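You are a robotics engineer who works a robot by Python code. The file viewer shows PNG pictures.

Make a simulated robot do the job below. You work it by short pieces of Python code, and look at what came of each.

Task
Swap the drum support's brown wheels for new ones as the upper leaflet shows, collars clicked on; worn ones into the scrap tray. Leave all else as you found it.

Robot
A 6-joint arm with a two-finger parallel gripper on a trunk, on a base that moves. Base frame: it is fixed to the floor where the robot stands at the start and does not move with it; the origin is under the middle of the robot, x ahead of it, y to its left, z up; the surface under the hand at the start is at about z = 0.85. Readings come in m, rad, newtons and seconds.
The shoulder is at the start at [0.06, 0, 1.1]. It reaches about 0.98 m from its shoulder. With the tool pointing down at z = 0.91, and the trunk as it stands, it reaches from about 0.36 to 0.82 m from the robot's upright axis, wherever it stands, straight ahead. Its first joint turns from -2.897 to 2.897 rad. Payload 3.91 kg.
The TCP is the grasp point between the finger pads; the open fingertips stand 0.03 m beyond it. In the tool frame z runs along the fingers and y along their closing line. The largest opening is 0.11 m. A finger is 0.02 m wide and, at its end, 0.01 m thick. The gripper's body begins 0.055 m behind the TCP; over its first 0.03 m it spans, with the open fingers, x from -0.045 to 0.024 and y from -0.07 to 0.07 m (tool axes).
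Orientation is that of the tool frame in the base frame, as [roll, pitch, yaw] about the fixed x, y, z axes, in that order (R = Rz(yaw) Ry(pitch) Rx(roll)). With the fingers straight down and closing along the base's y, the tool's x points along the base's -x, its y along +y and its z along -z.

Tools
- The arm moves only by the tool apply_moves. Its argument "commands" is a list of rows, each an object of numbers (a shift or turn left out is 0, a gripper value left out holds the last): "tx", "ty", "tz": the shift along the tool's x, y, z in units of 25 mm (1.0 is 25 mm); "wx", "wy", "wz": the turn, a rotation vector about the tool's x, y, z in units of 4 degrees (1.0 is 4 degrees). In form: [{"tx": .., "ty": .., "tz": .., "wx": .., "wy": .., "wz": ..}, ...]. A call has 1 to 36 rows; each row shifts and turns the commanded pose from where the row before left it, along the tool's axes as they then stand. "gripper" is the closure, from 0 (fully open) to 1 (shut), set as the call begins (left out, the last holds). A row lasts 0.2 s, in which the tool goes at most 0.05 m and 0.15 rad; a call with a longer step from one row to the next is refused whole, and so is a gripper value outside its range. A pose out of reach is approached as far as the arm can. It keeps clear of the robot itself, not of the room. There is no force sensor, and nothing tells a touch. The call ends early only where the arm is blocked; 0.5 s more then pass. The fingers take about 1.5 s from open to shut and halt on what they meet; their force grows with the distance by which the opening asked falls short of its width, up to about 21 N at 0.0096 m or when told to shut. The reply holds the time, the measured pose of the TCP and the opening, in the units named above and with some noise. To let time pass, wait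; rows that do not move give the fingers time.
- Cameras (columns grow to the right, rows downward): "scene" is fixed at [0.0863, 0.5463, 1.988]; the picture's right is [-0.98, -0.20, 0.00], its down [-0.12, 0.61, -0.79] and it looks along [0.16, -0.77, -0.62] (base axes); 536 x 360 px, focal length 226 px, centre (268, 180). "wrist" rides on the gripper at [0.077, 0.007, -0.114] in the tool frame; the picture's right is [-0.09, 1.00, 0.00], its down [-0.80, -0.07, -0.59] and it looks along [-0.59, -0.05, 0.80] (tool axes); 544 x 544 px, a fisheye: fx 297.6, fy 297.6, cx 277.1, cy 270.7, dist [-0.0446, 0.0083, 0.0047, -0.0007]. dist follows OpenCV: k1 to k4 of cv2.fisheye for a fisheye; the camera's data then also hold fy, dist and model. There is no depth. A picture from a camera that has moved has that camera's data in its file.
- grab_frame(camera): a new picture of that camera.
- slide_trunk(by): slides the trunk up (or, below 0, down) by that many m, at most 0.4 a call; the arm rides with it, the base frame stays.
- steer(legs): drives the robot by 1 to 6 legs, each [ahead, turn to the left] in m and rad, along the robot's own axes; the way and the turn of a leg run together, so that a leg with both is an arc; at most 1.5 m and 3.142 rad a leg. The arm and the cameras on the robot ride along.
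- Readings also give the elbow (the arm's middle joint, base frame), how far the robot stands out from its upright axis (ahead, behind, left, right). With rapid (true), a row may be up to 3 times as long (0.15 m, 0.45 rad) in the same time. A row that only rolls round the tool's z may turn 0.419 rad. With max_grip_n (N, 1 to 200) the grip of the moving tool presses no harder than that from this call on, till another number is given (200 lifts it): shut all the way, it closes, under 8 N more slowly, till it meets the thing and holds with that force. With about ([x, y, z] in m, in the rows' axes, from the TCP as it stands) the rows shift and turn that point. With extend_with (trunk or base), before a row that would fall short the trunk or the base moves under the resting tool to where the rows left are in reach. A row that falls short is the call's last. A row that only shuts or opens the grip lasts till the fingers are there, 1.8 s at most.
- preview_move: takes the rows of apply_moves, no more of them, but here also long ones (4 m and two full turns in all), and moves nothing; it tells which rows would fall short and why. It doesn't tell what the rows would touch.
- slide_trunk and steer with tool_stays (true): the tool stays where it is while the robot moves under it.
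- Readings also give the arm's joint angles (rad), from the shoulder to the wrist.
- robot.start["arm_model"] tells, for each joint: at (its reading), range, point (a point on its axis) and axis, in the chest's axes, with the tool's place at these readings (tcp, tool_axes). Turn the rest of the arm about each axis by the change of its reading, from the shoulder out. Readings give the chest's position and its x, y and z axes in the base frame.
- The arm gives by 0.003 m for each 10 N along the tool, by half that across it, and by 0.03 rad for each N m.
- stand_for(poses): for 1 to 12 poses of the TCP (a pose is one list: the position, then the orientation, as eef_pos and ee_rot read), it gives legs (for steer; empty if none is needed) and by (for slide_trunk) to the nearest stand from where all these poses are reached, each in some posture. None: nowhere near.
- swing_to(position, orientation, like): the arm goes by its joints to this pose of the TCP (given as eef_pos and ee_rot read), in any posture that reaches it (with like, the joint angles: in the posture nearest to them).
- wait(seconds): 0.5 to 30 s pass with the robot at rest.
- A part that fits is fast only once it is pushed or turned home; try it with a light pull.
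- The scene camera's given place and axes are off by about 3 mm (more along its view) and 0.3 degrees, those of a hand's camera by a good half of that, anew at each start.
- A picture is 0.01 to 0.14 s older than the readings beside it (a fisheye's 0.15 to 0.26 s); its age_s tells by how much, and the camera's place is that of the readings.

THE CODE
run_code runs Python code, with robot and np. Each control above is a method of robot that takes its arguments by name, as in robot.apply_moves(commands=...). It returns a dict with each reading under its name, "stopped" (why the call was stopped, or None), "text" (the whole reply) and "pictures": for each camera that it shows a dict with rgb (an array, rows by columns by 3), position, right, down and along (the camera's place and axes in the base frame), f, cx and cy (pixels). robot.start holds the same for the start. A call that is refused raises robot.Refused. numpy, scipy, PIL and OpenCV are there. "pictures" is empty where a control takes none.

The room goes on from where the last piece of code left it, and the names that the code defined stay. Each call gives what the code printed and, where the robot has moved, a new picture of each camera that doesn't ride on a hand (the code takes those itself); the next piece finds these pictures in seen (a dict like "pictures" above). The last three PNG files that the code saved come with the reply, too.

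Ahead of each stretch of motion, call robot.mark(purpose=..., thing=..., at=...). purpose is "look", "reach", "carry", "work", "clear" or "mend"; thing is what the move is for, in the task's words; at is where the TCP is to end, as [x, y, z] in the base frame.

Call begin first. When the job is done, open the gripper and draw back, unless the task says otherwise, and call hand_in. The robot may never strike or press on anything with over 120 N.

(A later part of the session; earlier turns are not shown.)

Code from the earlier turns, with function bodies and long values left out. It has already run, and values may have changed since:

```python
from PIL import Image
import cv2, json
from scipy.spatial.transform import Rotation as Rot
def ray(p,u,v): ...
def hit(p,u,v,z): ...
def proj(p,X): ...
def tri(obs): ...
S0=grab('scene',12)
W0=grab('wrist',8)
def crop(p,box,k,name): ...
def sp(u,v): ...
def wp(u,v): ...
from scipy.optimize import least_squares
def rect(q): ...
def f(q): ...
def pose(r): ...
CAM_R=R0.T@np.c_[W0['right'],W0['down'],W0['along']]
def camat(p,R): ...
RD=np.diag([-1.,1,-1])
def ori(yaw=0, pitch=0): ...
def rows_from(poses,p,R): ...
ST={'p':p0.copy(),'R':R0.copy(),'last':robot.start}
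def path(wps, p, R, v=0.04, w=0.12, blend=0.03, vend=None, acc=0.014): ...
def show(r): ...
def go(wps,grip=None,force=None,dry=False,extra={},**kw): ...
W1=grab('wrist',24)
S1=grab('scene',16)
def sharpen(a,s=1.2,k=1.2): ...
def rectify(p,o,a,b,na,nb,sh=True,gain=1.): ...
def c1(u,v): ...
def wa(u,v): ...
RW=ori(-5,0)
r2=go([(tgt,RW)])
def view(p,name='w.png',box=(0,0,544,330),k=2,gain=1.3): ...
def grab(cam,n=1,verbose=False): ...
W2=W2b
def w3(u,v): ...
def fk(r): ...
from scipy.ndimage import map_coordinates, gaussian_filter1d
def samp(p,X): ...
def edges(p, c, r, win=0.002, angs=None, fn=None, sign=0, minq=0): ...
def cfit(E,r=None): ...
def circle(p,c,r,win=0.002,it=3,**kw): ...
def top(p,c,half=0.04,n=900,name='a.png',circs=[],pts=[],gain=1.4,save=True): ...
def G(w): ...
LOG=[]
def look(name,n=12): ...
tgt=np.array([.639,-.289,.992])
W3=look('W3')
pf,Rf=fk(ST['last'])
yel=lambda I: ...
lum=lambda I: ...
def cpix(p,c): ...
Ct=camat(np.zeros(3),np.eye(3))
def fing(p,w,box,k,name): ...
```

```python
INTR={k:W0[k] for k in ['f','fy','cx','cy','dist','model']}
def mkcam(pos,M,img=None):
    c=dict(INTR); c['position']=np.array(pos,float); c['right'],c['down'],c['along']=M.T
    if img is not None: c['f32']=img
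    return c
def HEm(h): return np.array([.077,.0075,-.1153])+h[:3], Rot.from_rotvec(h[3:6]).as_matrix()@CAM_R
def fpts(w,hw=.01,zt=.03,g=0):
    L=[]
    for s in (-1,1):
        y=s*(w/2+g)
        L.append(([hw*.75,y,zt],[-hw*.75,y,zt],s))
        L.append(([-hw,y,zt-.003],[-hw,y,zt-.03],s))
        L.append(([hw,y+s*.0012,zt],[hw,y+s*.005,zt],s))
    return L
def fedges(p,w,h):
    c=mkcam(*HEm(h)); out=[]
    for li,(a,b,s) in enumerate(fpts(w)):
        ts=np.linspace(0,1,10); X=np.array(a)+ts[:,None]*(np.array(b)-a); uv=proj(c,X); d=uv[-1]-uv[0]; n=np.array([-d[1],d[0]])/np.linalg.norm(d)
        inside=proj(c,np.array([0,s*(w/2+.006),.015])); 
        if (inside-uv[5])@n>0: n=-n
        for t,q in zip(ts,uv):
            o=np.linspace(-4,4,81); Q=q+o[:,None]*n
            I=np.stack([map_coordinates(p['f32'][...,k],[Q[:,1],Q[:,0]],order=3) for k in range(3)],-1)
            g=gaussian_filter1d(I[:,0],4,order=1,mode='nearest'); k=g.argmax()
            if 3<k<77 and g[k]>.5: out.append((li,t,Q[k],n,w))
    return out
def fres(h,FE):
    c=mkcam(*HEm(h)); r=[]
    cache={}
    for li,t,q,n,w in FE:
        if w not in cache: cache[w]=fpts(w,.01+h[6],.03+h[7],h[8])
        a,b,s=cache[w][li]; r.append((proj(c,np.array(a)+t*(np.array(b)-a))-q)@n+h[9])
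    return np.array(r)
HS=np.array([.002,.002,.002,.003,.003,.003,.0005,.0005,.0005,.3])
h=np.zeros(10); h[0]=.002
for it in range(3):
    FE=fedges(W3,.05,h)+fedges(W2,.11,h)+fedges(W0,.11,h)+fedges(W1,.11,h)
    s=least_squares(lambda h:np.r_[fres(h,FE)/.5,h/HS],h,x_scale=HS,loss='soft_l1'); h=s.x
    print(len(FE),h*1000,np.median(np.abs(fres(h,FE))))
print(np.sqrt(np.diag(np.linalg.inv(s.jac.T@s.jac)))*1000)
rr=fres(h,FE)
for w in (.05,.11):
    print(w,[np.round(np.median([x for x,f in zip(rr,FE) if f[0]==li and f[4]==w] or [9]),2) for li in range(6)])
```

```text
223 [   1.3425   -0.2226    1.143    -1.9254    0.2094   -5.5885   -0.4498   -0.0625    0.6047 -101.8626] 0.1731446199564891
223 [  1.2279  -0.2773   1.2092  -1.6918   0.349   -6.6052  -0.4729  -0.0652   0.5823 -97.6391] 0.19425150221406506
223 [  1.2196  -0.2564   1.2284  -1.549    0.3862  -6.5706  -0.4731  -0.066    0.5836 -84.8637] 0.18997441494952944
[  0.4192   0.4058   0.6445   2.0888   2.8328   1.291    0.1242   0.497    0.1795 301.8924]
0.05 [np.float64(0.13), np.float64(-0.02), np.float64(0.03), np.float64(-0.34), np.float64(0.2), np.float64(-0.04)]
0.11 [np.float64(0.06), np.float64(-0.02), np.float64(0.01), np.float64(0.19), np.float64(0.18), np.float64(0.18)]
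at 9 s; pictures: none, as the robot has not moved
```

```python
import scipy.sparse as sps
YAW=np.radians(-5.2); UX=np.array([np.cos(YAW),np.sin(YAW),0]); VY=np.array([-np.sin(YAW),np.cos(YAW),0]); ZZ=np.array([0,0,1.])
OB=np.array([.652,-.1545,0])
def B2W(u,v,z): return OB+u*UX+v*VY+z*ZZ
def W2B(X): X=np.asarray(X)-OB; return np.array([X@UX,X@VY,X[...,2]]).T
bl=hit(S0,*sp(278,915),.856); d=ray(S0,*sp(73,725)); t=((bl-S0['position'])@VY)/(d@VY); tl=S0['position']+t*d
print(W2B(bl),W2B(tl),np.degrees(np.arctan2((tl-bl)@UX,tl[2]-bl[2])))
tilt=np.arctan2((tl-bl)@UX,tl[2]-bl[2]); LN=-UX*np.cos(tilt)+ZZ*np.sin(tilt); LO=B2W(.091,0,.856)
ZM=.864; ZP=.874
def gripmask(w):
    m=np.zeros((544,544),np.uint8); cv2.circle(m,(272,272),300,255,-1)
    cv2.fillPoly(m,[np.array([[0,322],[90,305],[460,285],[544,300],[544,544],[0,544]])],0)
    c=mkcam(*HEm(h))
    for s in (-1,1):
        X=np.array([[x,s*(w/2+y),z] for x in (-.013,.013) for y,z in ((-.003,.033),(.013,.033),(.021,.015),(.028,-.05),(-.003,-.05))])
        cv2.fillConvexPoly(m,cv2.convexHull(proj(c,X).astype(np.int32)),0)
    return m
def tcp_prior(p):
    r_=p['read']; a,Ra=pose(r_); b,Rb=fk(r_); Rc=np.c_[p['right'],p['down'],p['along']]@CAM_R.T; Rc=Rot.from_matrix(Rc).as_matrix()
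    c=p['position']-Rc@np.array([.077,.0075,-.1153])
    return (a+b+c)/3,Rot.from_matrix(np.array([Ra,Rb,Rc])).mean().as_matrix()
def vcam(p):
    t,M=HEm(h); P,R=p['tcp']; return mkcam(P+R@t,R@M,p['f32'])
def prep(p):
    p['prior']=tcp_prior(p); p['tcp']=p['prior']; g=np.log(p['f32'].mean(-1)+15)
    p['g']=g; p['mask']=gripmask(p['read']['gripper_width'])
for p in LOG: prep(p); print(p['name'],p['prior'][0],p.get('cmd',[None])[0])
def surf(c,u,v):
    d=ray(c,u,v); o=c['position']
    if d@LN<0:
        X=o+d*((LO-o)@LN)/(d@LN); b=W2B(X)
        if .865<X[2]<1.1 and -.6<b[1]<.24: return X,LN,'leaf'
    if d[2]>=0: return None
    X=o+d*(ZP-o[2])/d[2]; b=W2B(X)
    if -.066<b[0]<.05 and abs(b[1])<.188:
        if b[0]<-.035 or abs(b[1])>.178: return X,ZZ,'plate'
        return None
    X=o+d*(ZM-o[2])/d[2]; b=W2B(X)
    if -.27<b[0]<.08 and -.54<b[1]<.215 and not(-.08<b[0]<.06 and (abs(b[1])<.2 or b[1]<-.24)): return X,ZZ,'mat'
    return None
def axes(n):
    a=VY-n*(VY@n); a/=np.linalg.norm(a); return a,np.cross(n,a)
def patch(p,c,X,n,sp_,hw):
    a,b=axes(n); g=np.arange(-hw,hw+1)*sp_; Y=X+g[None,:,None]*a+g[:,None,None]*b; uv=proj(c,Y).astype(np.float32)
    m=cv2.remap(p['mask'],uv[...,0],uv[...,1],cv2.INTER_NEAREST)
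    return cv2.remap(p['g'],uv[...,0],uv[...,1],cv2.INTER_CUBIC),m
def foot(c,X,n):
    d=X-c['position']; r=np.linalg.norm(d); return r/297/np.sqrt(max(abs(d@n)/r,.1))
def track(L,p,srch=10):
    ref=L['ref']; cr=vcam(ref); c=vcam(p); X=L['X']; n=L['n']
    d=ray(cr,*L['uv']); X=cr['position']+d*((X-cr['position'])@n)/(d@n)
    f1,f2=foot(cr,X,n),foot(c,X,n); fm=max(f1,f2)
    if fm/min(f1,f2)>2.6: return None
    sp_=fm/2; hw=14
    A,ma=patch(ref,cr,X,n,sp_,hw+4); Bm,mb=patch(p,c,X,n,sp_,hw+4+srch)
    if mb[srch:-srch,srch:-srch].min()==0 or ma.min()==0: return None
    def bl(I,f):
        s=1.3*np.sqrt(max(fm**2-f**2,0))/sp_
        I=cv2.GaussianBlur(I,(0,0),s) if s>.3 else I
        return (I-cv2.GaussianBlur(I,(0,0),5))[4:-4,4:-4]
    A=bl(A,f1);Bm=bl(Bm,f2); S=cv2.matchTemplate(Bm,A,cv2.TM_CCOEFF_NORMED); j,i=np.unravel_index(S.argmax(),S.shape)
    if S[j,i]<.8 or min(i,j)<1 or max(i,j)>2*srch-1: return None
    g=np.array([S[j,i+1]-S[j,i-1],S[j+1,i]-S[j-1,i]])/2; xy=(S[j+1,i+1]+S[j-1,i-1]-S[j+1,i-1]-S[j-1,i+1])/4
    H=np.array([[S[j,i+1]+S[j,i-1]-2*S[j,i],xy],[xy,S[j+1,i]+S[j-1,i]-2*S[j,i]]])
    if np.linalg.eigvalsh(-H)[0]<.012: return None
    o=np.array([i,j])-srch-np.linalg.solve(H,g); a,b=axes(n)
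    return proj(c,X+(o[0]*a+o[1]*b)*sp_)
LM=[]
def addlm(p,avoid=[],nmax=150):
    c=vcam(p); m=cv2.erode(p['mask'],np.ones((21,21),np.uint8))
    for L in LM:
        if p['name'] in L['obs']: cv2.circle(m,tuple(int(t) for t in L['obs'][p['name']]),8,0,-1)
    for X,r in avoid:
        q=proj(c,X); cv2.circle(m,(int(q[0]),int(q[1])),int(r/np.linalg.norm(X-c['position'])*297+9),0,-1)
    pts=cv2.goodFeaturesToTrack(p['g'],nmax,.002,9,mask=m,blockSize=7); k=0
    for q in pts[:,0]:
        s=surf(c,*q)
        if s: LM.append(dict(X=s[0],n=s[1],kind=s[2],ref=p,uv=q.astype(float),obs={p['name']:q.astype(float)},X0=s[0].copy())); k+=1
    return k
AV=[(np.array([.4737,-.312,.88]),.034),(np.array([.4994,-.055,.88]),.036),(np.array([.484,-.6,.88]),.032)]+[(B2W(0,v,z),.032) for v in (-.135,0,.135) for z in (.9,.93)]
def trackall(views,srch=10):
    for p in views:
        k=0
        for L in LM:
            if L['ref'] is p: continue
            q=track(L,p,srch)
            if q is not None: L['obs'][p['name']]=q; k+=1
            else: L['obs'].pop(p['name'],None)
        print(p['name'],k,end='; ')
print(addlm(W2,AV,250)); trackall(LOG,12); print(addlm(W3,AV)); trackall(LOG,12)
def drawlm(p,name):
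    im=np.array(Image.fromarray(p['rgb'][:330]).resize((1632,990),Image.BICUBIC)); c=vcam(p)
    for L in LM:
        if p['name'] in L['obs'] and len(L['obs'])>1:
            q=L['obs'][p['name']]; e=proj(c,L['X'])-q; a=(q+.5)*3; cv2.circle(im,(int(a[0]),int(a[1])),4,(0,255,0),1); b=a+e*30; cv2.line(im,(int(a[0]),int(a[1])),(int(b[0]),int(b[1])),(255,0,255),1)
    Image.fromarray(im).save(name)
drawlm(W3,'a.png'); drawlm(W0,'b.png')
```

```text
[0.0974 0.2553 0.856 ] [0.2159 0.2553 1.1296] 23.422136939822877
W0 [ 0.3494 -0.1944  1.1588] None
W2 [ 0.5889 -0.2814  1.0911] [ 0.59 -0.28  1.09]
W3 [ 0.6386 -0.2898  0.9927] [ 0.639 -0.289  0.992]
116
W0 11; W2 0; W3 17; 66
W0 12; W2 7; W3 17;
at 9 s; pictures: a.png, b.png
```

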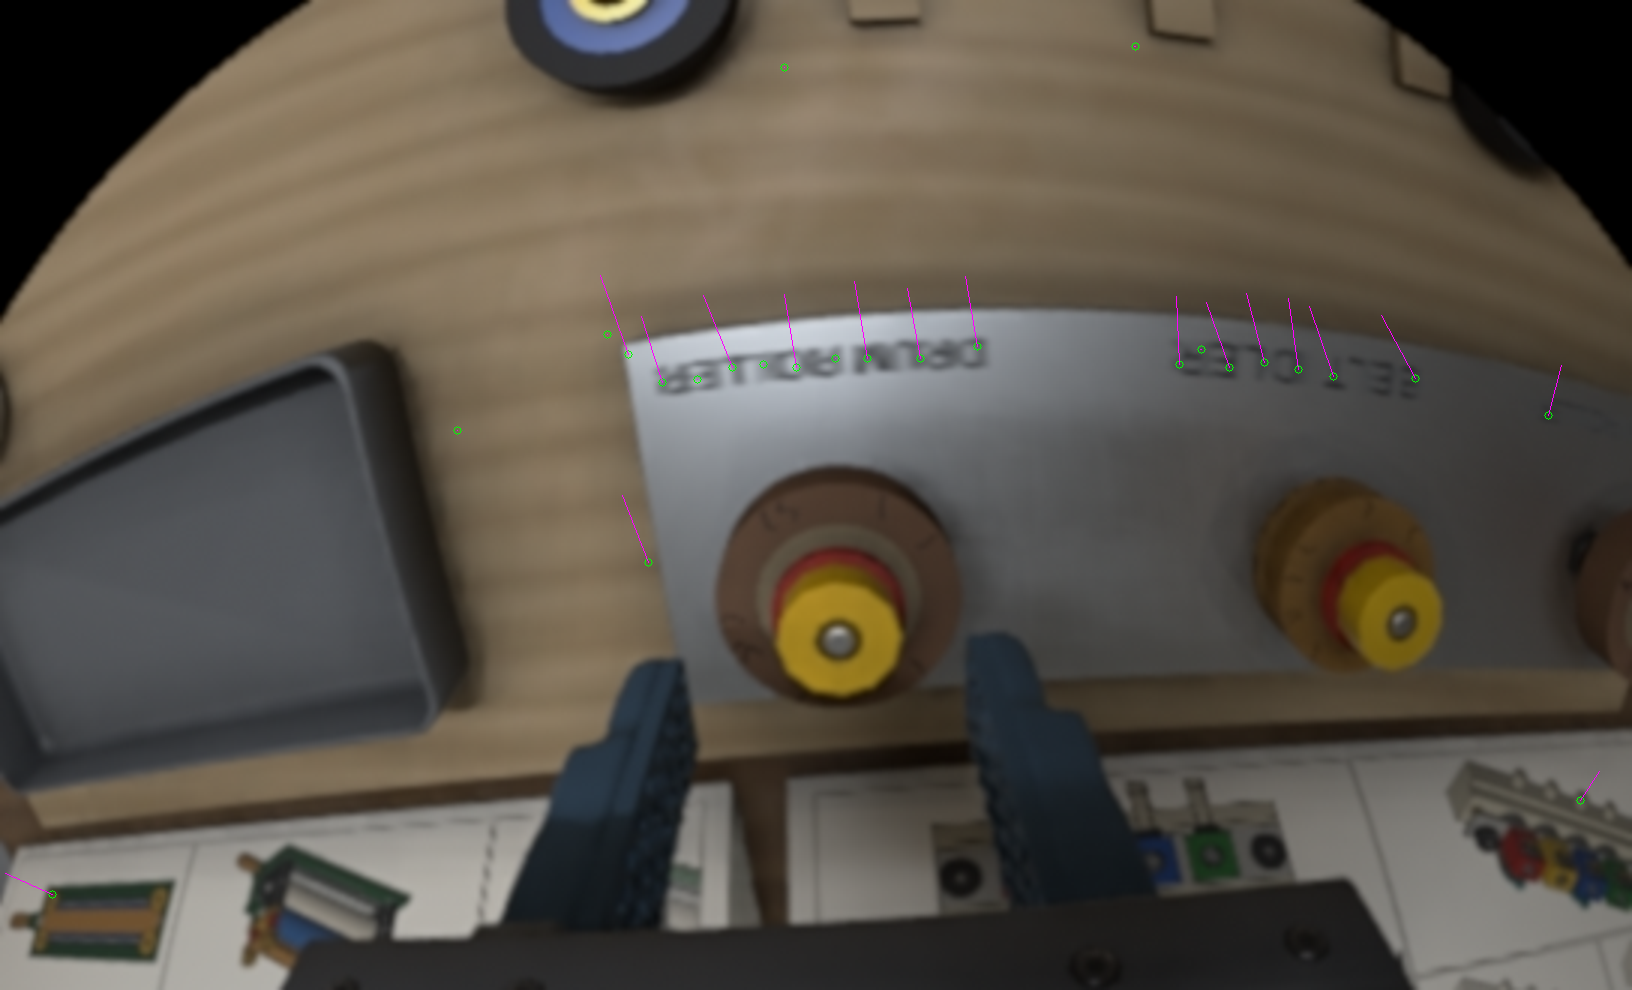

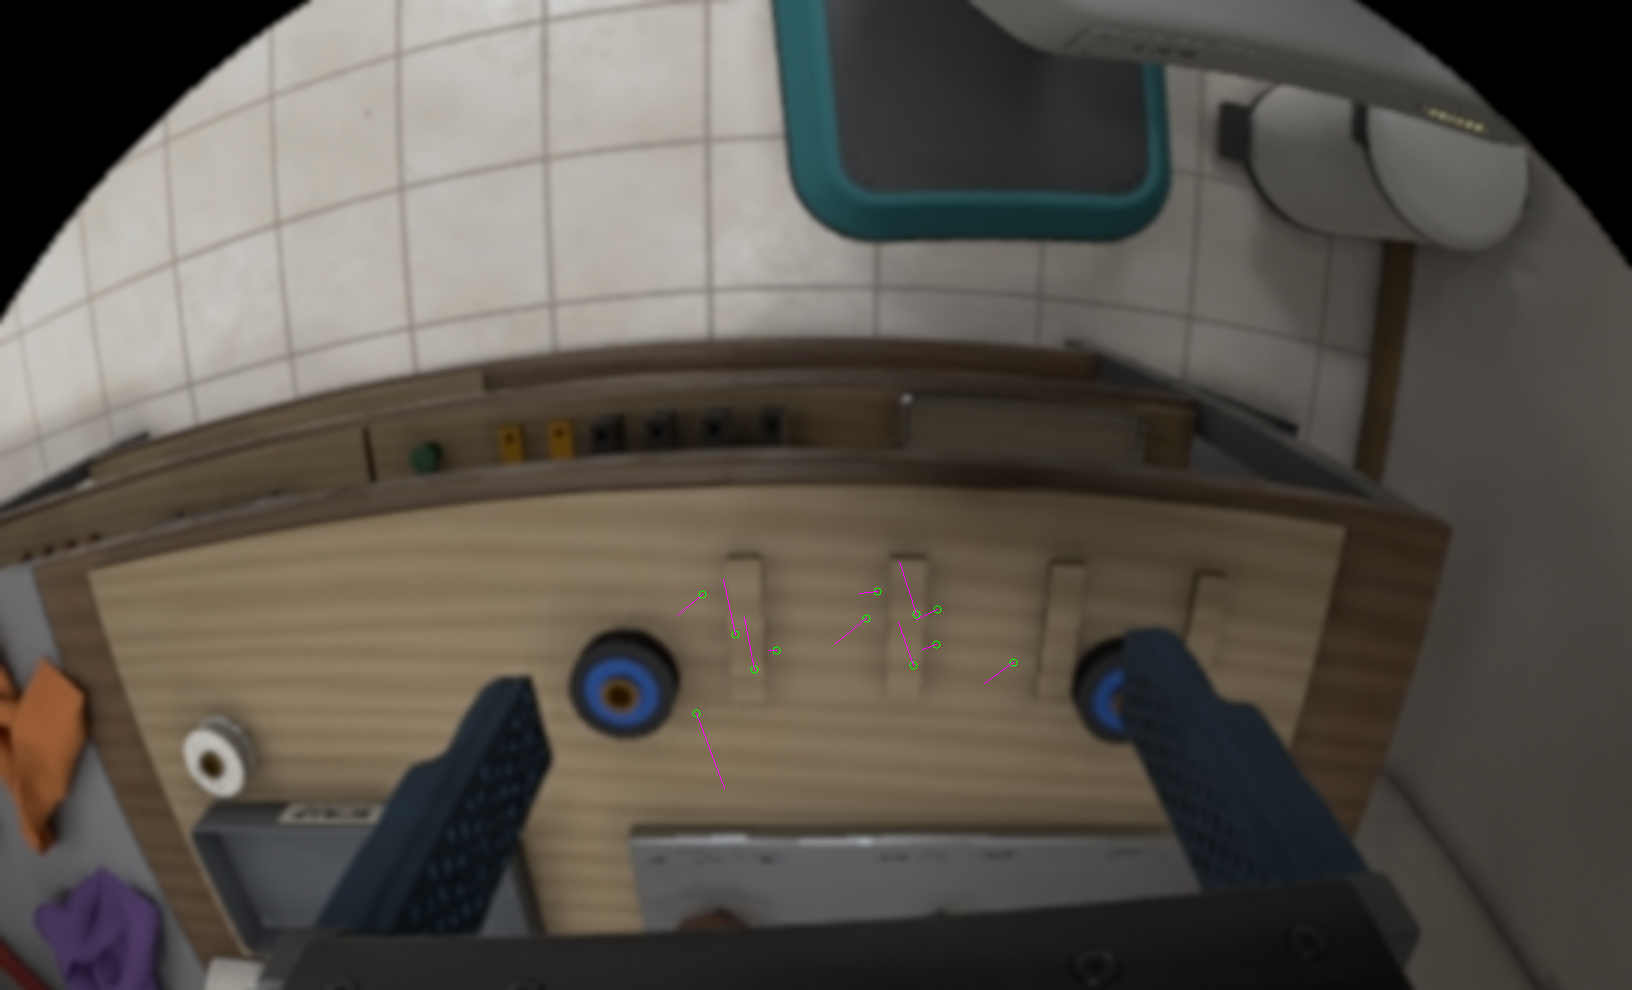

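```python
def shift(a,b,box=(200,100,340,200)):
    A=a[box[1]:box[3],box[0]:box[2]].mean(-1).astype(np.float32);Bm=b[box[1]:box[3],box[0]:box[2]].mean(-1).astype(np.float32)
    M=np.eye(2,3,dtype=np.float32); cv2.findTransformECC(A,Bm,M,cv2.MOTION_TRANSLATION,(3,50,1e-6),None,1); return M[:,2]
for i in range(4):
    g=robot.grab_frame(camera='wrist'); q=g['pictures']['wrist']; print(g['taken'],q['age_s'],q['position'],shift(W3['f32'],q['rgb'].astype(np.float32)))
rw=robot.wait(seconds=0.5); show(rw); print(fk(rw)[0])
for i in range(2):
    g=robot.grab_frame(camera='wrist'); q=g['pictures']['wrist']; print(g['taken'],q['age_s'],q['position'],shift(W3['f32'],q['rgb'].astype(np.float32)))
a,b=axes(LN)
ims=[rectify(vcam(p),LO+a*.25+(-b if b[2]<0 else b)*.12,-a*.8,-(-b if b[2]<0 else b)*.14,1600,280) for p in (W2,W3)]
Image.fromarray(np.vstack(ims)).save('a.png')
```

```text
0.189 [ 0.5636 -0.2753  1.1077] [-0.0004  0.0036]
 0.189 [ 0.5636 -0.2753  1.1077] [-0.002  -0.0008]
 0.189 [ 0.5636 -0.2753  1.1077] [ 0.0025 -0.0018]
 0.189 [ 0.5636 -0.2753  1.1077] [-0.0003 -0.0001]
t 9.4 pos [ 0.6383 -0.2906  0.993 ] err mm [-0.7 -1.6  1. ] rot err deg [-0.1  -0.05 -0.25] w 0.0498 stopped None
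[ 0.6375 -0.2901  0.993 ]
 0.166 [ 0.5637 -0.2756  1.1081] [0.1943 0.2065]
 0.166 [ 0.5637 -0.2756  1.1081] [0.1816 0.2067]
at 9 s; pictures: scene, a.png
```

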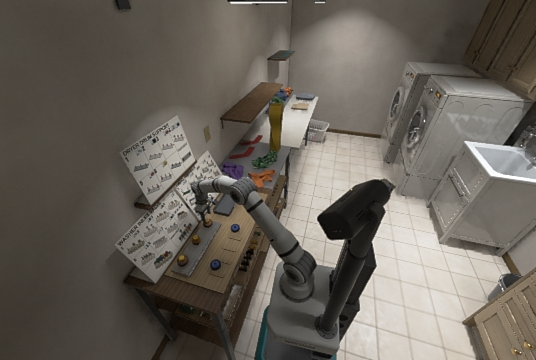

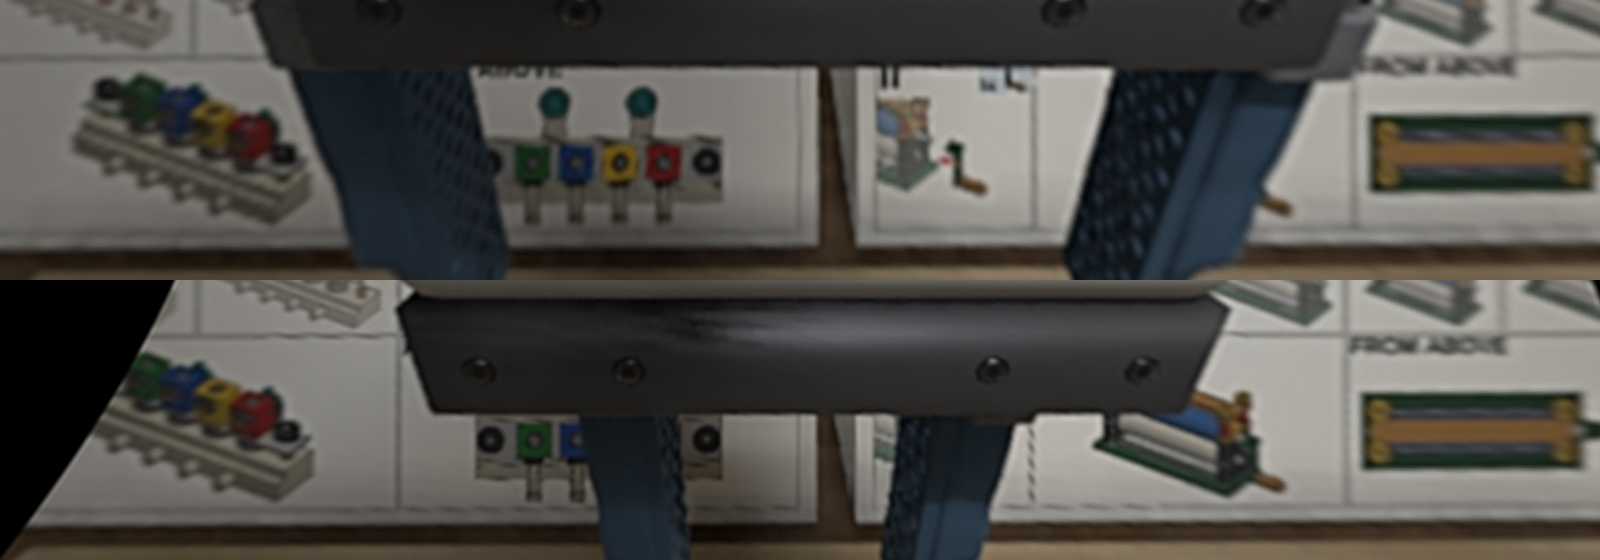

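```python
MAN={}
def addman(name,p,uv,X,sig=.25):
    m=MAN.setdefault(name,dict(X=np.array(X,float),obs={},kind='man',sig={})); m['obs'][p['name']]=np.array(uv,float); m['sig'][p['name']]=sig
def addcirc(name,p,c,r,win=.002,sig=.2,**kw):
    cm=vcam(p); cc,rr,e,E=circle(cm,c,r,win,**kw); addman(name,p,proj(cm,cc),cc,sig); print(name,p['name'],cc,round(rr*1000,2),round(e,2),len(E)); return cc,rr,E
blu=lambda I:I[...,2]-I[...,0]
for p in (W2,W3):
    for nm,v in (('colC',-.135),('colB',0),('colA',.135)):
        if nm=='colA' and p is W3: continue
        cc,rr,e,E=circle(vcam(p),B2W(0,v,.94),.0046,.003,fn=yel,sign=1)
        addcirc(nm,p,cc,.0128,.0015,fn=lambda I:I[...,1],sign=-1)
for p in (W0,W2):
    addcirc('blueR',p,(.4737,-.3121,.889),.018,.003,fn=lambda I:I[...,2],sign=-1)
    addcirc('white',p,(.484,-.6018,.888),.009,.003,fn=lambda I:I[...,2],sign=1)
addman('pc',W2,w3(690,437),(.573,-.333,.874),.6); addman('pc',W3,w3(623,346),0,.6)
addman('s1',W2,w3(846,200),(.493,-.26,.868),.7); addman('s1',W3,w3(851,22),0,.7); addman('s1',W0,wp(487,468),0,.7)
def BA(views,verbose=True,fixh=False):
    global h,ZM,ZP
    names={p['name']:i for i,p in enumerate(views)}; nv=len(views)
    Ls=[L for L in LM+list(MAN.values()) if sum(k in names for k in L['obs'])>1]
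    ob=[(j,names[k],uv,L['sig'][k] if 'sig' in L else .3) for j,L in enumerate(Ls) for k,uv in L['obs'].items() if k in names]
    oj=np.array([o[0] for o in ob]);oi=np.array([o[1] for o in ob]);ouv=np.array([o[2] for o in ob]);osg=np.array([o[3] for o in ob])
    kp=np.array([j for j,L in enumerate(Ls) if L['kind']=='plate'],int); km=np.array([j for j,L in enumerate(Ls) if L['kind']=='mat' and W2B(L['X'])[0]>-.14],int)
    P0=np.array([p['prior'][0] for p in views]);R0s=np.array([p['prior'][1] for p in views]);X0=np.array([L['X'] for L in Ls])
    sP=np.array([p.get('sp',.0008) for p in views])[:,None]; sR=np.array([p.get('sr',.001) for p in views])[:,None]
    o1=12;o2=o1+6*nv
    x=np.r_[h,ZM,ZP,np.array([np.r_[p['tcp'][0]-p['prior'][0],Rot.from_matrix(p['tcp'][1]@p['prior'][1].T).as_rotvec()] for p in views]).ravel(),X0.ravel()]
    ident=mkcam(np.zeros(3),np.eye(3))
    def rep(x):
        t,M=HEm(x[:10]); D=x[o1:o2].reshape(-1,6); R=Rot.from_rotvec(D[:,3:]).as_matrix()@R0s; P=P0+D[:,:3]+R@t; Mc=R@M; X=x[o2:].reshape(-1,3)
        return ((proj(ident,np.einsum('nij,ni->nj',Mc[oi],X[oj]-P[oi]))-ouv)/osg[:,None])
    FEs=FE[::3]
    def gres(x):
        D=x[o1:o2].reshape(-1,6); return np.r_[fres(x[:10],FEs)/.45,x[:10]/HS,(D[:,:3]/sP).ravel(),(D[:,3:]/sR).ravel()]
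    n=len(x); no=len(ob)
    for it in range(8):
        r=rep(x); wgt=1/np.sqrt(1+(r**2).sum(1)/(4 if it>1 else 25)); eps=1e-6; I=[];J=[];V=[]
        def add(cols,dx):
            d=(rep(x+dx)-r)/eps*wgt[:,None]
            for a in range(2): I.append(np.arange(no)*2+a);J.append(cols);V.append(d[:,a])
        for k in range(6):
            dx=np.zeros(n);dx[k]=eps;add(np.full(no,k),dx)
            dx=np.zeros(n);dx[o1+k:o2:6]=eps;add(o1+6*oi+k,dx)
        for k in range(3):
            dx=np.zeros(n);dx[o2+k::3]=eps;add(o2+3*oj+k,dx)
        A=sps.csr_matrix((np.concatenate(V),(np.concatenate(I),np.concatenate(J))),shape=(2*no,n)); Hh=(A.T@A).toarray(); g=A.T@(r*wgt[:,None]).ravel()
        f0=fres(x[:10],FEs)/.45; Jf=np.array([(fres(x[:10]+eps*np.eye(10)[k],FEs)/.45-f0)/eps for k in range(10)]).T; wf=1/(1+f0**2/4)
        Hh[:10,:10]+=Jf.T@(Jf*wf[:,None]); g[:10]+=Jf.T@(f0*wf)
        sg=np.r_[HS,1,1,np.c_[np.repeat(sP,3,1),np.repeat(sR,3,1)].ravel(),np.full(n-o2,.03)]; mu=np.r_[np.zeros(10),ZM,ZP,np.zeros(6*nv),X0.ravel()]
        Hh[np.arange(n),np.arange(n)]+=1/sg**2; g+=(x-mu)/sg**2
        for idx,c_ in ((km,10),(kp,11)):
            for j in idx:
                a=o2+3*j+2; e=x[a]-x[c_]; w_=1/.0005**2/(1+(e/.002)**2*(it>1)); Hh[a,a]+=w_;Hh[c_,c_]+=w_;Hh[a,c_]-=w_;Hh[c_,a]-=w_;g[a]+=w_*e;g[c_]-=w_*e
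        x=x-np.linalg.solve(Hh,g)
    sd=np.sqrt(np.diag(np.linalg.inv(Hh))); h=x[:10].copy(); ZM,ZP=x[10:12]; D=x[o1:o2].reshape(-1,6); r=rep(x)*osg[:,None]
    for i,p in enumerate(views):
        p['tcp']=(P0[i]+D[i,:3],Rot.from_rotvec(D[i,3:]).as_matrix()@R0s[i])
        if verbose and i>=nv-(verbose if verbose is not True else 99):
            c_=p.get('cmd'); print(p['name'],'n',(oi==i).sum(),'res',np.round(np.median(np.linalg.norm(r[oi==i],axis=1)),2),'dprior',np.round(D[i,:3]*1000,1),np.round(np.degrees(D[i,3:]),2),'dcmd',None if c_ is None else (np.round((p['tcp'][0]-c_[0])*1000,2),np.round(np.degrees(Rot.from_matrix(p['tcp'][1]@c_[1].T).as_rotvec()),2)))
    for j,L in enumerate(Ls): L['X']=x[o2+3*j:o2+3*j+3].copy(); L['sd']=sd[o2+3*j:o2+3*j+3]
    if verbose:
        print('h',np.round(h[:9]*1000,2),'ZM',round(ZM,4),round(sd[10],4),'ZP',round(ZP,4),round(sd[11],4),len(Ls))
        for k,L in MAN.items():
            if 'sd' in L: print(' ',k,L['X'],np.round(L['sd']*1000,1))
W2['sp']=.0012; W2['sr']=.002
BA(LOG); trackall(LOG,5); BA(LOG)
```

```text
colC W2 [ 0.6375 -0.2878  0.94  ] 13.04 0.15 60
colB W2 [ 0.649  -0.1535  0.94  ] 12.98 0.13 60
colA W2 [ 0.6608 -0.0186  0.94  ] 13.31 0.16 60
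colC W3 [ 0.6395 -0.2878  0.94  ] 12.8 0.11 60
colB W3 [ 0.6508 -0.1544  0.94  ] 12.89 0.14 60
blueR W0 [ 0.4705 -0.3091  0.889 ] 18.89 0.09 60
white W0 [ 0.4844 -0.5981  0.888 ] 9.62 0.44 60
blueR W2 [ 0.4735 -0.3118  0.889 ] 18.72 0.01 60
white W2 [ 0.4861 -0.5995  0.888 ] 11.05 0.38 60
W0 n 15 res 0.11 dprior [-0.2  0.1 -0. ] [ 0.01  0.   -0.  ] dcmd None
W2 n 41 res 0.1 dprior [ 1.7  0.2 -0.6] [ 0.01 -0.06  0.01] dcmd (array([ 0.56, -1.26,  0.5 ]), array([-0.09, -0.04, -0.22]))
W3 n 29 res 0.08 dprior [-0.6 -0.1  0.3] [-0.01  0.01 -0.  ] dcmd (array([-0.95, -0.89,  0.96]), array([-0.14, -0.03, -0.22]))
h [ 1.27  0.06  1.12  0.24  0.45 -5.51 -0.4  -0.07  0.65] ZM 0.8591 0.0023 ZP 0.8769 0.0026 42
  colC [ 0.64   -0.2881  0.9379] [10.6  1.9 22.4]
  colB [ 0.6515 -0.153   0.938 ] [1.3 1.4 2.3]
  blueR [ 0.4744 -0.3128  0.8807] [0.8 0.7 2. ]
  white [ 0.4871 -0.6052  0.8826] [0.9 2.2 2.4]
  pc [ 0.5734 -0.333   0.8718] [1.2 2.  7.7]
  s1 [ 0.4937 -0.259   0.8654] [0.9 0.8 2.2]
W0 13; W2 9; W3 17; W0 n 16 res 0.2 dprior [-0.3  0.1 -0.1] [0.01 0.01 0.  ] dcmd None
W2 n 44 res 0.12 dprior [ 2.   0.  -0.9] [ 0.02 -0.05  0.01] dcmd (array([ 0.9 , -1.37,  0.18]), array([-0.07, -0.03, -0.22]))
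W3 n 31 res 0.09 dprior [-0.6 -0.1  0.6] [-0.02  0.01 -0.01] dcmd (array([-0.92, -0.92,  1.22]), array([-0.14, -0.03, -0.23]))
h [ 1.21  0.05  1.09  0.17  0.93 -5.55 -0.4  -0.07  0.65] ZM 0.8583 0.002 ZP 0.8782 0.0022 45
  colC [ 0.6417 -0.2884  0.9344] [10.6  1.9 22.6]
  colB [ 0.651  -0.1537  0.9392] [1.3 1.3 2.1]
  blueR [ 0.4745 -0.313   0.8797] [0.8 0.7 1.8]
  white [ 0.4873 -0.6059  0.8815] [0.9 2.  2.2]
  pc [ 0.5733 -0.3328  0.873 ] [1.1 1.9 7.7]
  s1 [ 0.4935 -0.259   0.865 ] [0.9 0.8 2.2]
at 9 s; pictures: none, as the robot has not moved
```

```python
def poly(p,c,r,n=12,angs=np.arange(0,360,2),fn=lambda I:I[...,1],sign=-1):
    E=edges(vcam(p),c,r,.0013,angs=angs,fn=fn,sign=sign); d=E[:,:2]-c[:2]; a=np.arctan2(d[:,1],d[:,0]); rr=np.linalg.norm(d,axis=1)
    A=np.c_[np.ones(len(a)),np.cos(a),np.sin(a),np.cos(2*a),np.sin(2*a),np.cos(n*a),np.sin(n*a)]; q=np.linalg.lstsq(A,rr,rcond=None)[0]
    return 'vertex deg',np.degrees(np.arctan2(q[6],q[5]))/n,'amp',np.hypot(q[5],q[6])*1000,'r',q[0]*1000
def axfit(p,xy,z,r,angs,win=.0015,fn=None,sign=0,fixr=False):
    cm=vcam(p)
    for it in range(3):
        E=edges(cm,np.r_[xy,z],r,win,angs=angs,fn=fn,sign=sign); D=E-cm['position']
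        def f(q):
            Y=cm['position']+D*((q[0]-cm['position'][2])/D[:,2])[:,None]; return np.r_[(np.linalg.norm(Y[:,:2]-xy,axis=1)-q[1])*1000,(q[1]-r)*1e5*fixr]
        s=least_squares(f,[z,r],loss='cauchy',f_scale=.2,x_scale=.001); z,r=s.x
    return round(z,4),round(r*1000,2),len(E),round(np.median(abs(s.fun)),2)
def onz(p,uv,z): return hit(vcam(p),*uv,z)
cC=onz(W3,MAN['colC']['obs']['W3'],.939); cB=onz(W3,MAN['colB']['obs']['W3'],.939); cA=onz(W2,MAN['colA']['obs']['W2'],.939)
print(cC,cB,cA)
print(poly(W3,cC,.0128),poly(W3,cB,.0128),poly(W2,cA,.0128))
red=lambda I:I[...,0]-I[...,1]
print('tyre',axfit(W3,cC[:2],.921,.029,np.r_[60:300:4],.003))
print('hub',axfit(W3,cC[:2],.921,.0187,np.r_[80:280:4],.002,fn=red,sign=1))
print('washer out',axfit(W3,cC[:2],.922,.0142,np.r_[100:260:4],.002,fn=red,sign=-1))
print('collar bot',axfit(W3,cC[:2],.926,.0128,np.r_[120:240:3],.0015,fn=red,sign=1,fixr=True))
print('B collar bot',axfit(W3,cB[:2],.926,.0128,np.r_[170:290:3],.0015,fn=red,sign=1,fixr=True))
print('B washer out',axfit(W3,cB[:2],.922,.0142,np.r_[150:310:4],.002,fn=red,sign=-1))
print('B top',axfit(W3,cB[:2],.921,.023,np.r_[130:330:4],.003,fn=lum,sign=-1))
i1=top(vcam(W3),np.r_[cC[:2],.922],half=.035,n=800,save=False,circs=[(np.r_[cC[:2],.922],.014),(np.r_[cC[:2],.926],.013),(np.r_[cC[:2],.922],.029)])
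i2=top(vcam(W3),np.r_[cB[:2],.922],half=.035,n=800,save=False,gain=1.9,circs=[(np.r_[cB[:2],.922],.014),(np.r_[cB[:2],.926],.013),(np.r_[cB[:2],.922],.023)])
Image.fromarray(np.hstack([i2,i1])).save('a.png')
```

```text
[ 0.6396 -0.2881  0.939 ] [ 0.651  -0.1536  0.939 ] [ 0.6629 -0.0189  0.939 ]
('vertex deg', np.float64(-5.806396044598384), 'amp', np.float64(0.15653244906535818), 'r', np.float64(12.933972222222216)) ('vertex deg', np.float64(-4.855977657039858), 'amp', np.float64(0.1551790299402589), 'r', np.float64(13.03147222222222)) ('vertex deg', np.float64(-3.591122171562127), 'amp', np.float64(0.1175993640259392), 'r', np.float64(13.30411111111111))
tyre (np.float64(0.9174), np.float64(28.47), 54, np.float64(0.14))
hub (np.float64(0.9183), np.float64(18.99), 50, np.float64(0.18))
washer out (np.float64(0.9231), np.float64(14.82), 40, np.float64(0.1))
collar bot (np.float64(0.9274), np.float64(12.8), 40, np.float64(0.09))
B collar bot (np.float64(0.9268), np.float64(12.8), 40, np.float64(0.16))
B washer out (np.float64(0.9216), np.float64(14.45), 40, np.float64(0.1))
B top (np.float64(0.9216), np.float64(21.27), 22, np.float64(0.92))
at 9 s; pictures: a.png
```

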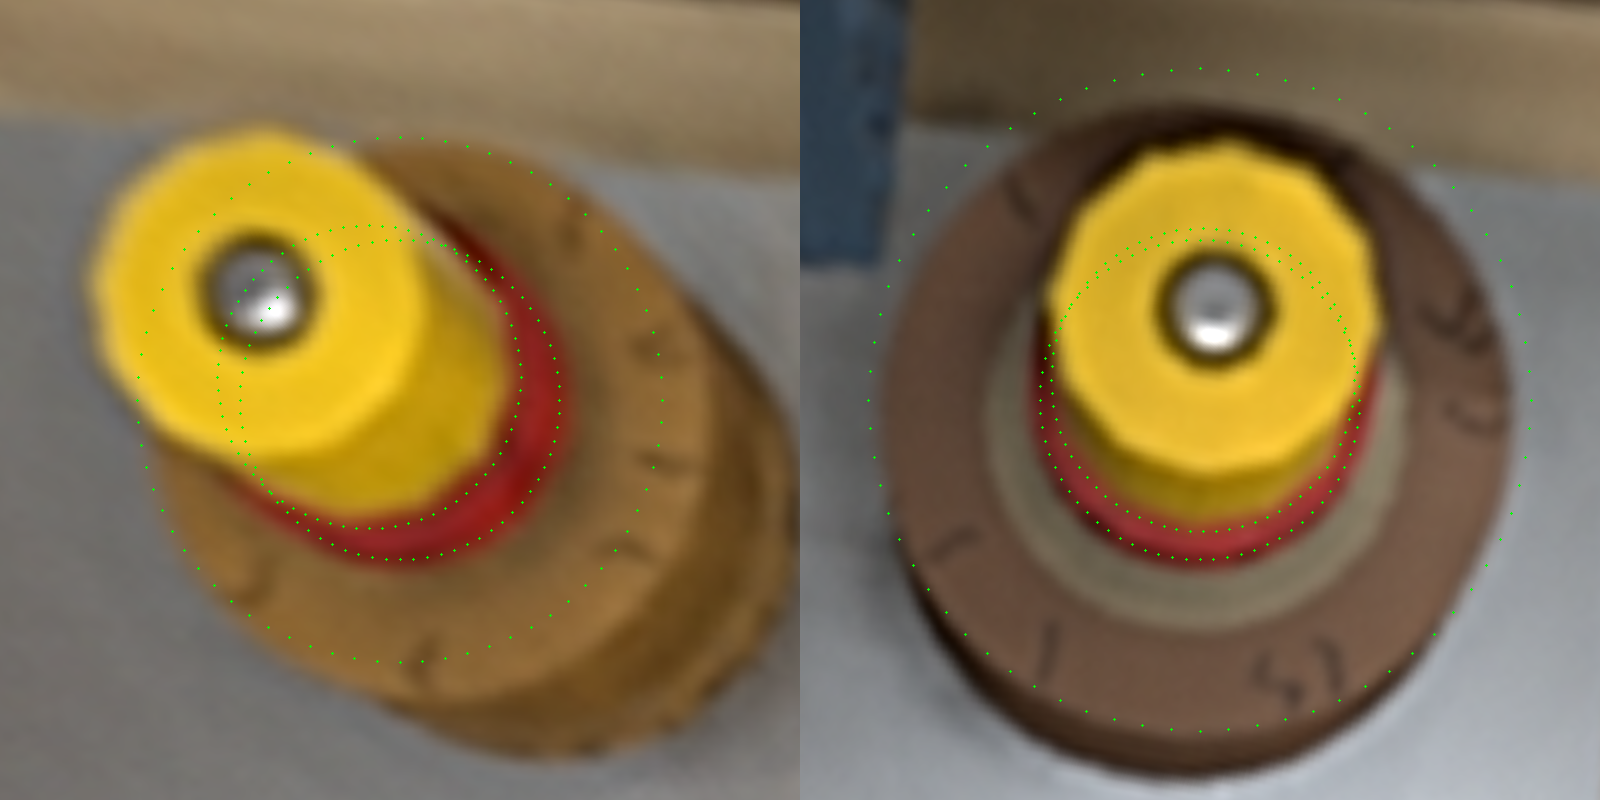

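```python
ST['p']=W3['tcp'][0]+[-.0001,-.0001,0]; ST['R']=W3['tcp'][1].copy()
for p in LOG: p.pop('cmd',None)
RC=ori(-20.2,0)
def grip(g,force=None):
    a={} if force is None else {'max_grip_n':force}
    r=robot.apply_moves(commands=[{}],gripper=float(g),**a); ST['last']=r; show(r); return r
tgt=np.array([.6396,-.2881,.9602])
robot.mark(purpose='reach',thing='right collar',at=tgt.tolist())
go([(tgt,RC)],grip=G(.044),v=.015,acc=.008)
grip(1)
def loc(p,n=2,add=False):
    prep(p); trackall([p],10); BA(LOG,False); trackall([p],4)
    if add: addlm(p,AV); trackall([q for q in LOG if q is not p],4)
    BA(LOG,n)
W4=look('W4'); view(W4,k=3)
```

```text
t 10.7 pos [ 0.6402 -0.2884  0.9617] err mm [ 0.6 -0.3  1.5] rot err deg [0.07 0.28 0.06] w 0.0439 stopped None
t 11.8 pos [ 0.6403 -0.2886  0.9613] err mm [ 0.7 -0.5  1.1] rot err deg [0.07 0.28 0.06] w 0.0245 stopped None
at 12 s; pictures: scene, w.png
```

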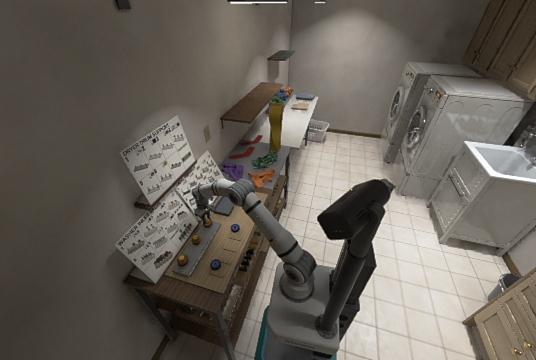

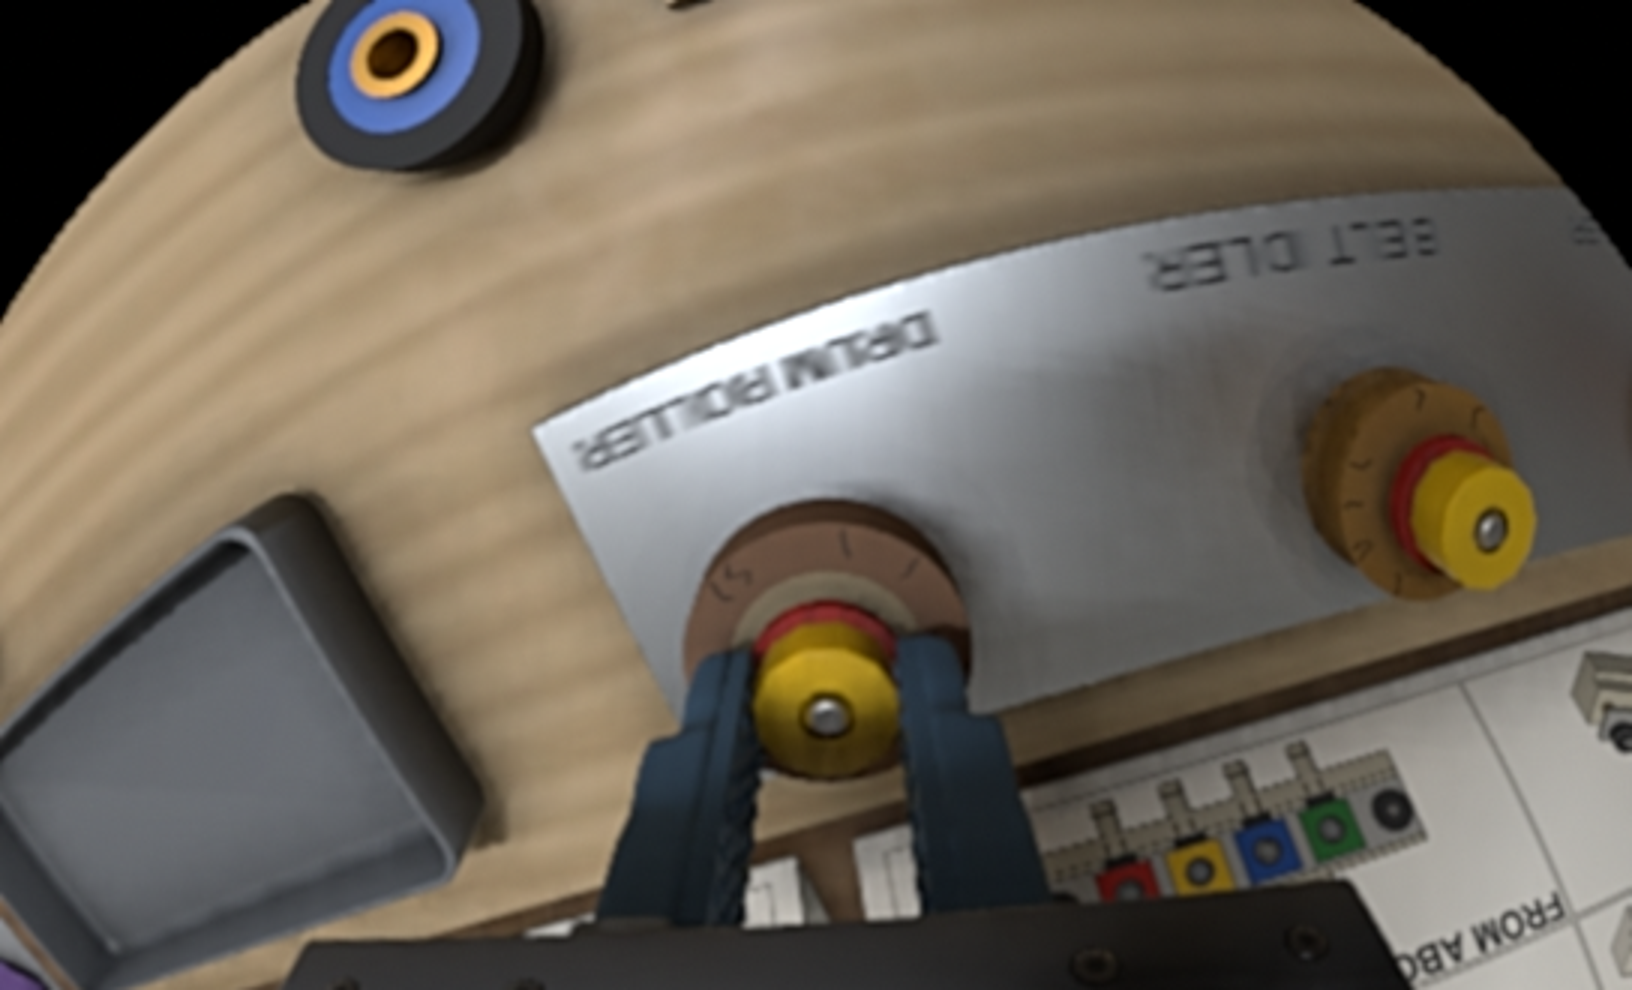

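```python
prep(W4)
cc,rr,e,E=circle(vcam(W4),cB,.0046,.003,fn=yel,sign=1); addcirc('colB',W4,cc,.0128,.0015,fn=lambda I:I[...,1],sign=-1)
addcirc('blueR',W4,(.4745,-.313,.880),.0189,.003,fn=lambda I:I[...,2],sign=-1)
addman('pc',W4,w3(531,429),0,.6)
addcirc('colC',W4,cC,.0046,.002,fn=yel,sign=1)
loc(W4,4,True)
def tcam(p): return mkcam(*HEm(h),p['f32'])
def hcam(p):
    # camera in a hand frame with z up, x ahead, y left, origin at the TCP
    t,M=HEm(h); return mkcam(RD@t,RD@M,p['f32'])
print(circle(hcam(W4),(0,0,-.021),.0046,.002,fn=yel,sign=1)[:3])
robot.mark(purpose='work',thing='right collar',at=[.6396,-.2881,.99])
go([(ST['p']+[0,0,.008],RC,.004),(ST['p']+[0,0,.03],RC,.012)],acc=.006)
W5=look('W5'); view(W5,k=3)
```

```text
colB W4 [ 0.651  -0.1533  0.939 ] 12.97 0.13 60
blueR W4 [ 0.473  -0.3135  0.88  ] 19.06 0.01 55
colC W4 [ 0.6396 -0.2879  0.939 ] 4.38 0.2 60
W4 22; W4 24; W0 12; W2 17; W3 26; W0 n 15 res 0.2 dprior [-0.1 -0.   0. ] [ 0.01 -0.    0.  ] dcmd None
W2 n 54 res 0.12 dprior [ 1.5  0.1 -0.3] [ 0.04 -0.02  0.02] dcmd None
W3 n 43 res 0.07 dprior [-0.8 -0.   0.5] [-0.03  0.03 -0.02] dcmd None
W4 n 39 res 0.06 dprior [ 0.1 -0.  -0.4] [-0.   -0.03  0.02] dcmd (array([ 0.36, -0.15, -1.27]), array([0.13, 0.27, 0.1 ]))
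h [ 1.28  0.11  1.12  0.5   0.36 -5.38 -0.4  -0.08  0.65] ZM 0.8606 0.0017 ZP 0.8765 0.0014 61
  colC [ 0.6399 -0.288   0.9381] [0.9 0.5 1.5]
  colB [ 0.6515 -0.1528  0.9379] [0.9 0.9 1.4]
  blueR [ 0.4742 -0.3129  0.8815] [0.6 0.6 1.2]
  white [ 0.4869 -0.6046  0.8834] [0.8 1.7 1.8]
  pc [ 0.5727 -0.3322  0.8756] [0.7 1.2 3.5]
  s1 [ 0.4935 -0.259   0.866 ] [0.8 0.7 2.1]
(array([ 0.0001,  0.0002, -0.021 ]), np.float64(0.004428284291344766), np.float64(0.2148394234707078))
t 13.8 pos [ 0.6388 -0.2892  0.9907] err mm [-0.8 -1.1  0.5] rot err deg [0.07 0.28 0.06] w 0.0245 stopped None
at 14 s; pictures: scene, w.png
```

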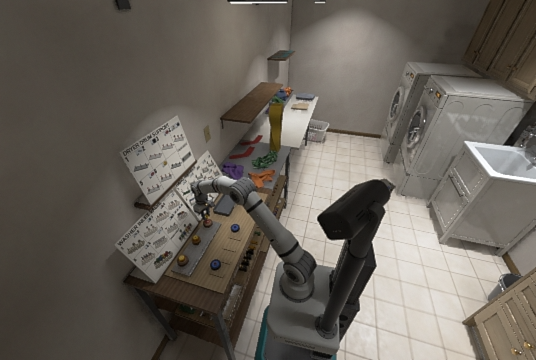

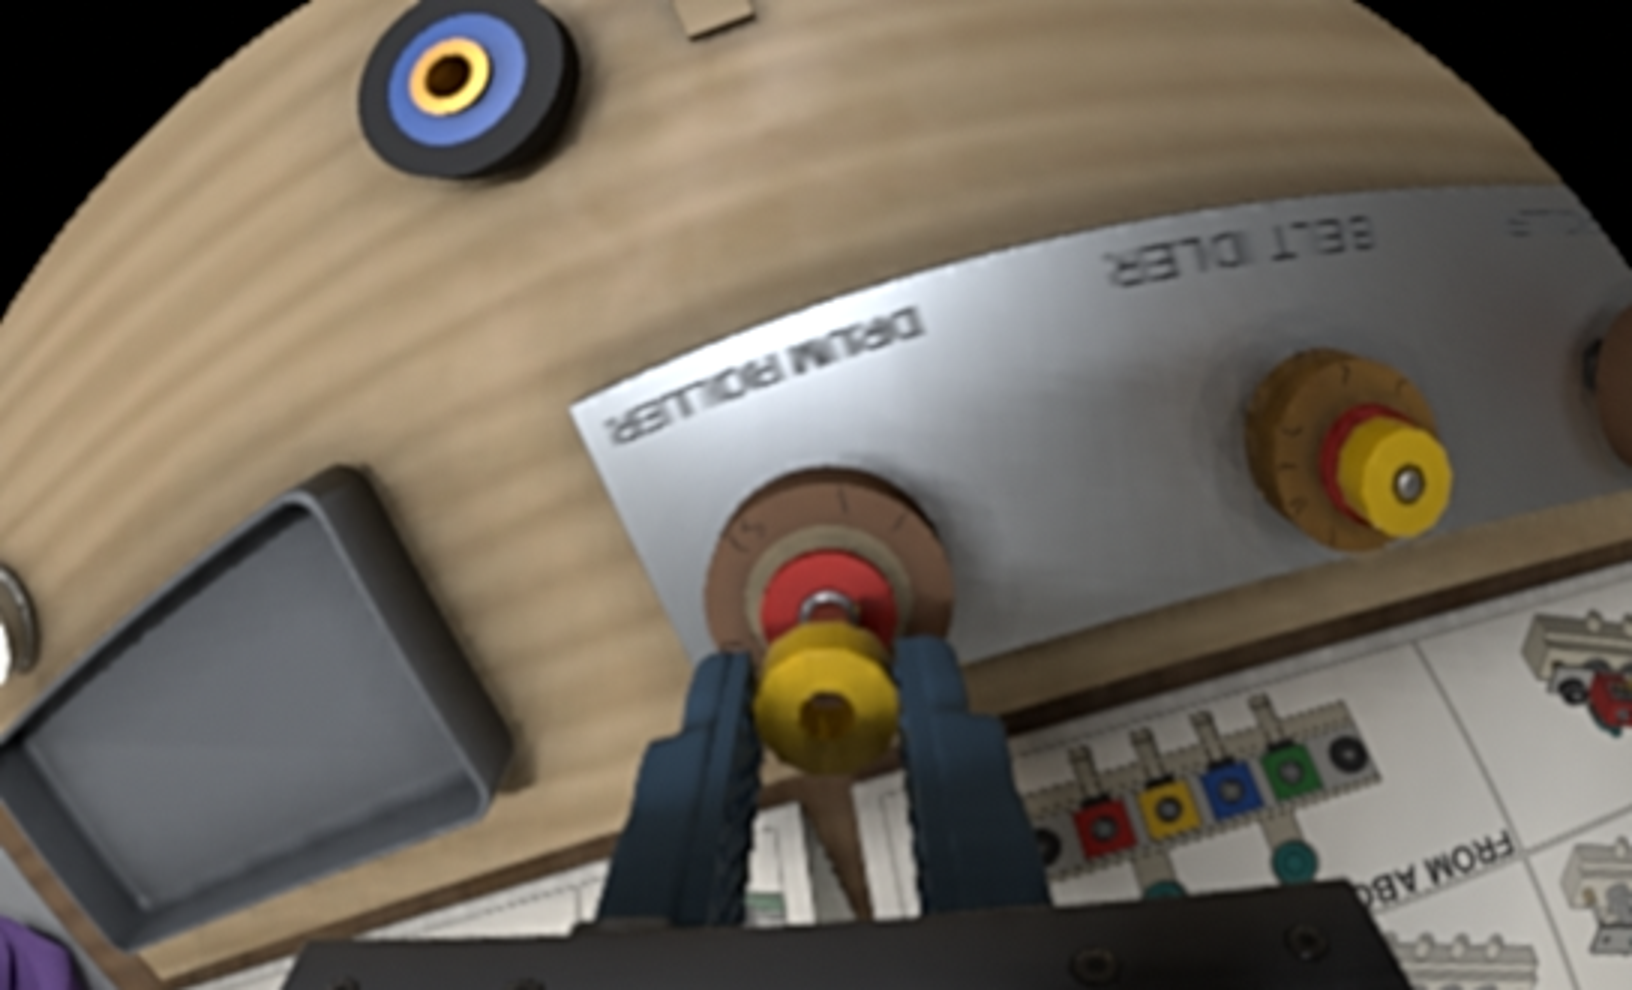

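```python
prep(W5)
cc,rr,e,E=circle(vcam(W5),cB,.0046,.003,fn=yel,sign=1); addcirc('colB',W5,cc,.0128,.0015,fn=lambda I:I[...,1],sign=-1)
addcirc('blueR',W5,(.4742,-.313,.8815),.0189,.003,fn=lambda I:I[...,2],sign=-1)
addman('pc',W5,w3(569,406),0,.6)
loc(W5,2,True)
print('held',circle(hcam(W5),(0,0,-.021),.0046,.002,fn=lum,sign=1)[:3])
view(W5,'a.png',(235,165,320,265),10)
PARK={'cC':B2W(-.10,-.102,0),'wC':B2W(-.10,-.168,0),'cB':B2W(-.10,.030,0),'wB':B2W(-.10,-.036,0),'cA':B2W(-.10,.162,0),'wA':B2W(-.10,.096,0)}
tgt=PARK['cC']+[0,0,.8948]
robot.mark(purpose='carry',thing='right collar',at=tgt.tolist())
go([(PARK['cC']+[0,0,.985],RC,.03),(PARK['cC']+[0,0,.912],RC,.03),(tgt,RC,.008)],acc=.01,blend=.04)
W6=look('W6'); view(W6,k=3)
```

```text
colB W5 [ 0.6505 -0.1537  0.939 ] 12.96 0.15 60
blueR W5 [ 0.4733 -0.3135  0.8815] 19.02 0.01 60
W5 45; W5 44; W0 15; W2 23; W3 28; W4 26; W4 n 49 res 0.05 dprior [-0.1 -0.1 -0.3] [ 0.01 -0.01  0.01] dcmd (array([ 0.17, -0.22, -1.17]), array([0.14, 0.29, 0.1 ]))
W5 n 55 res 0.05 dprior [ 0.3  0.2 -0.3] [-0.   -0.05 -0.01] dcmd (array([-0.49,  0.09,  0.24]), array([0.1 , 0.26, 0.11]))
h [ 1.26 -0.01  1.08 -0.14  0.66 -5.65 -0.4  -0.07  0.66] ZM 0.8608 0.0014 ZP 0.8766 0.0013 83
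  colC [ 0.6396 -0.2881  0.9384] [0.8 0.5 1.5]
  colB [ 0.6511 -0.1531  0.9384] [0.8 0.8 1.3]
  blueR [ 0.474  -0.313   0.8818] [0.6 0.5 1.2]
  white [ 0.4868 -0.6042  0.8837] [0.7 1.7 1.8]
  pc [ 0.5724 -0.332   0.8759] [0.6 1.2 3.4]
  s1 [ 0.4933 -0.259   0.8663] [0.8 0.6 2. ]
held (array([ 0.    , -0.0001, -0.021 ]), np.float64(0.004832911407472394), np.float64(0.09706845403403266))
t 16.3 pos [ 0.5423 -0.2459  0.8963] err mm [-0.9  1.1  1.5] rot err deg [0.07 0.28 0.06] w 0.0245 stopped None
at 16 s; pictures: scene, a.png, w.png
```

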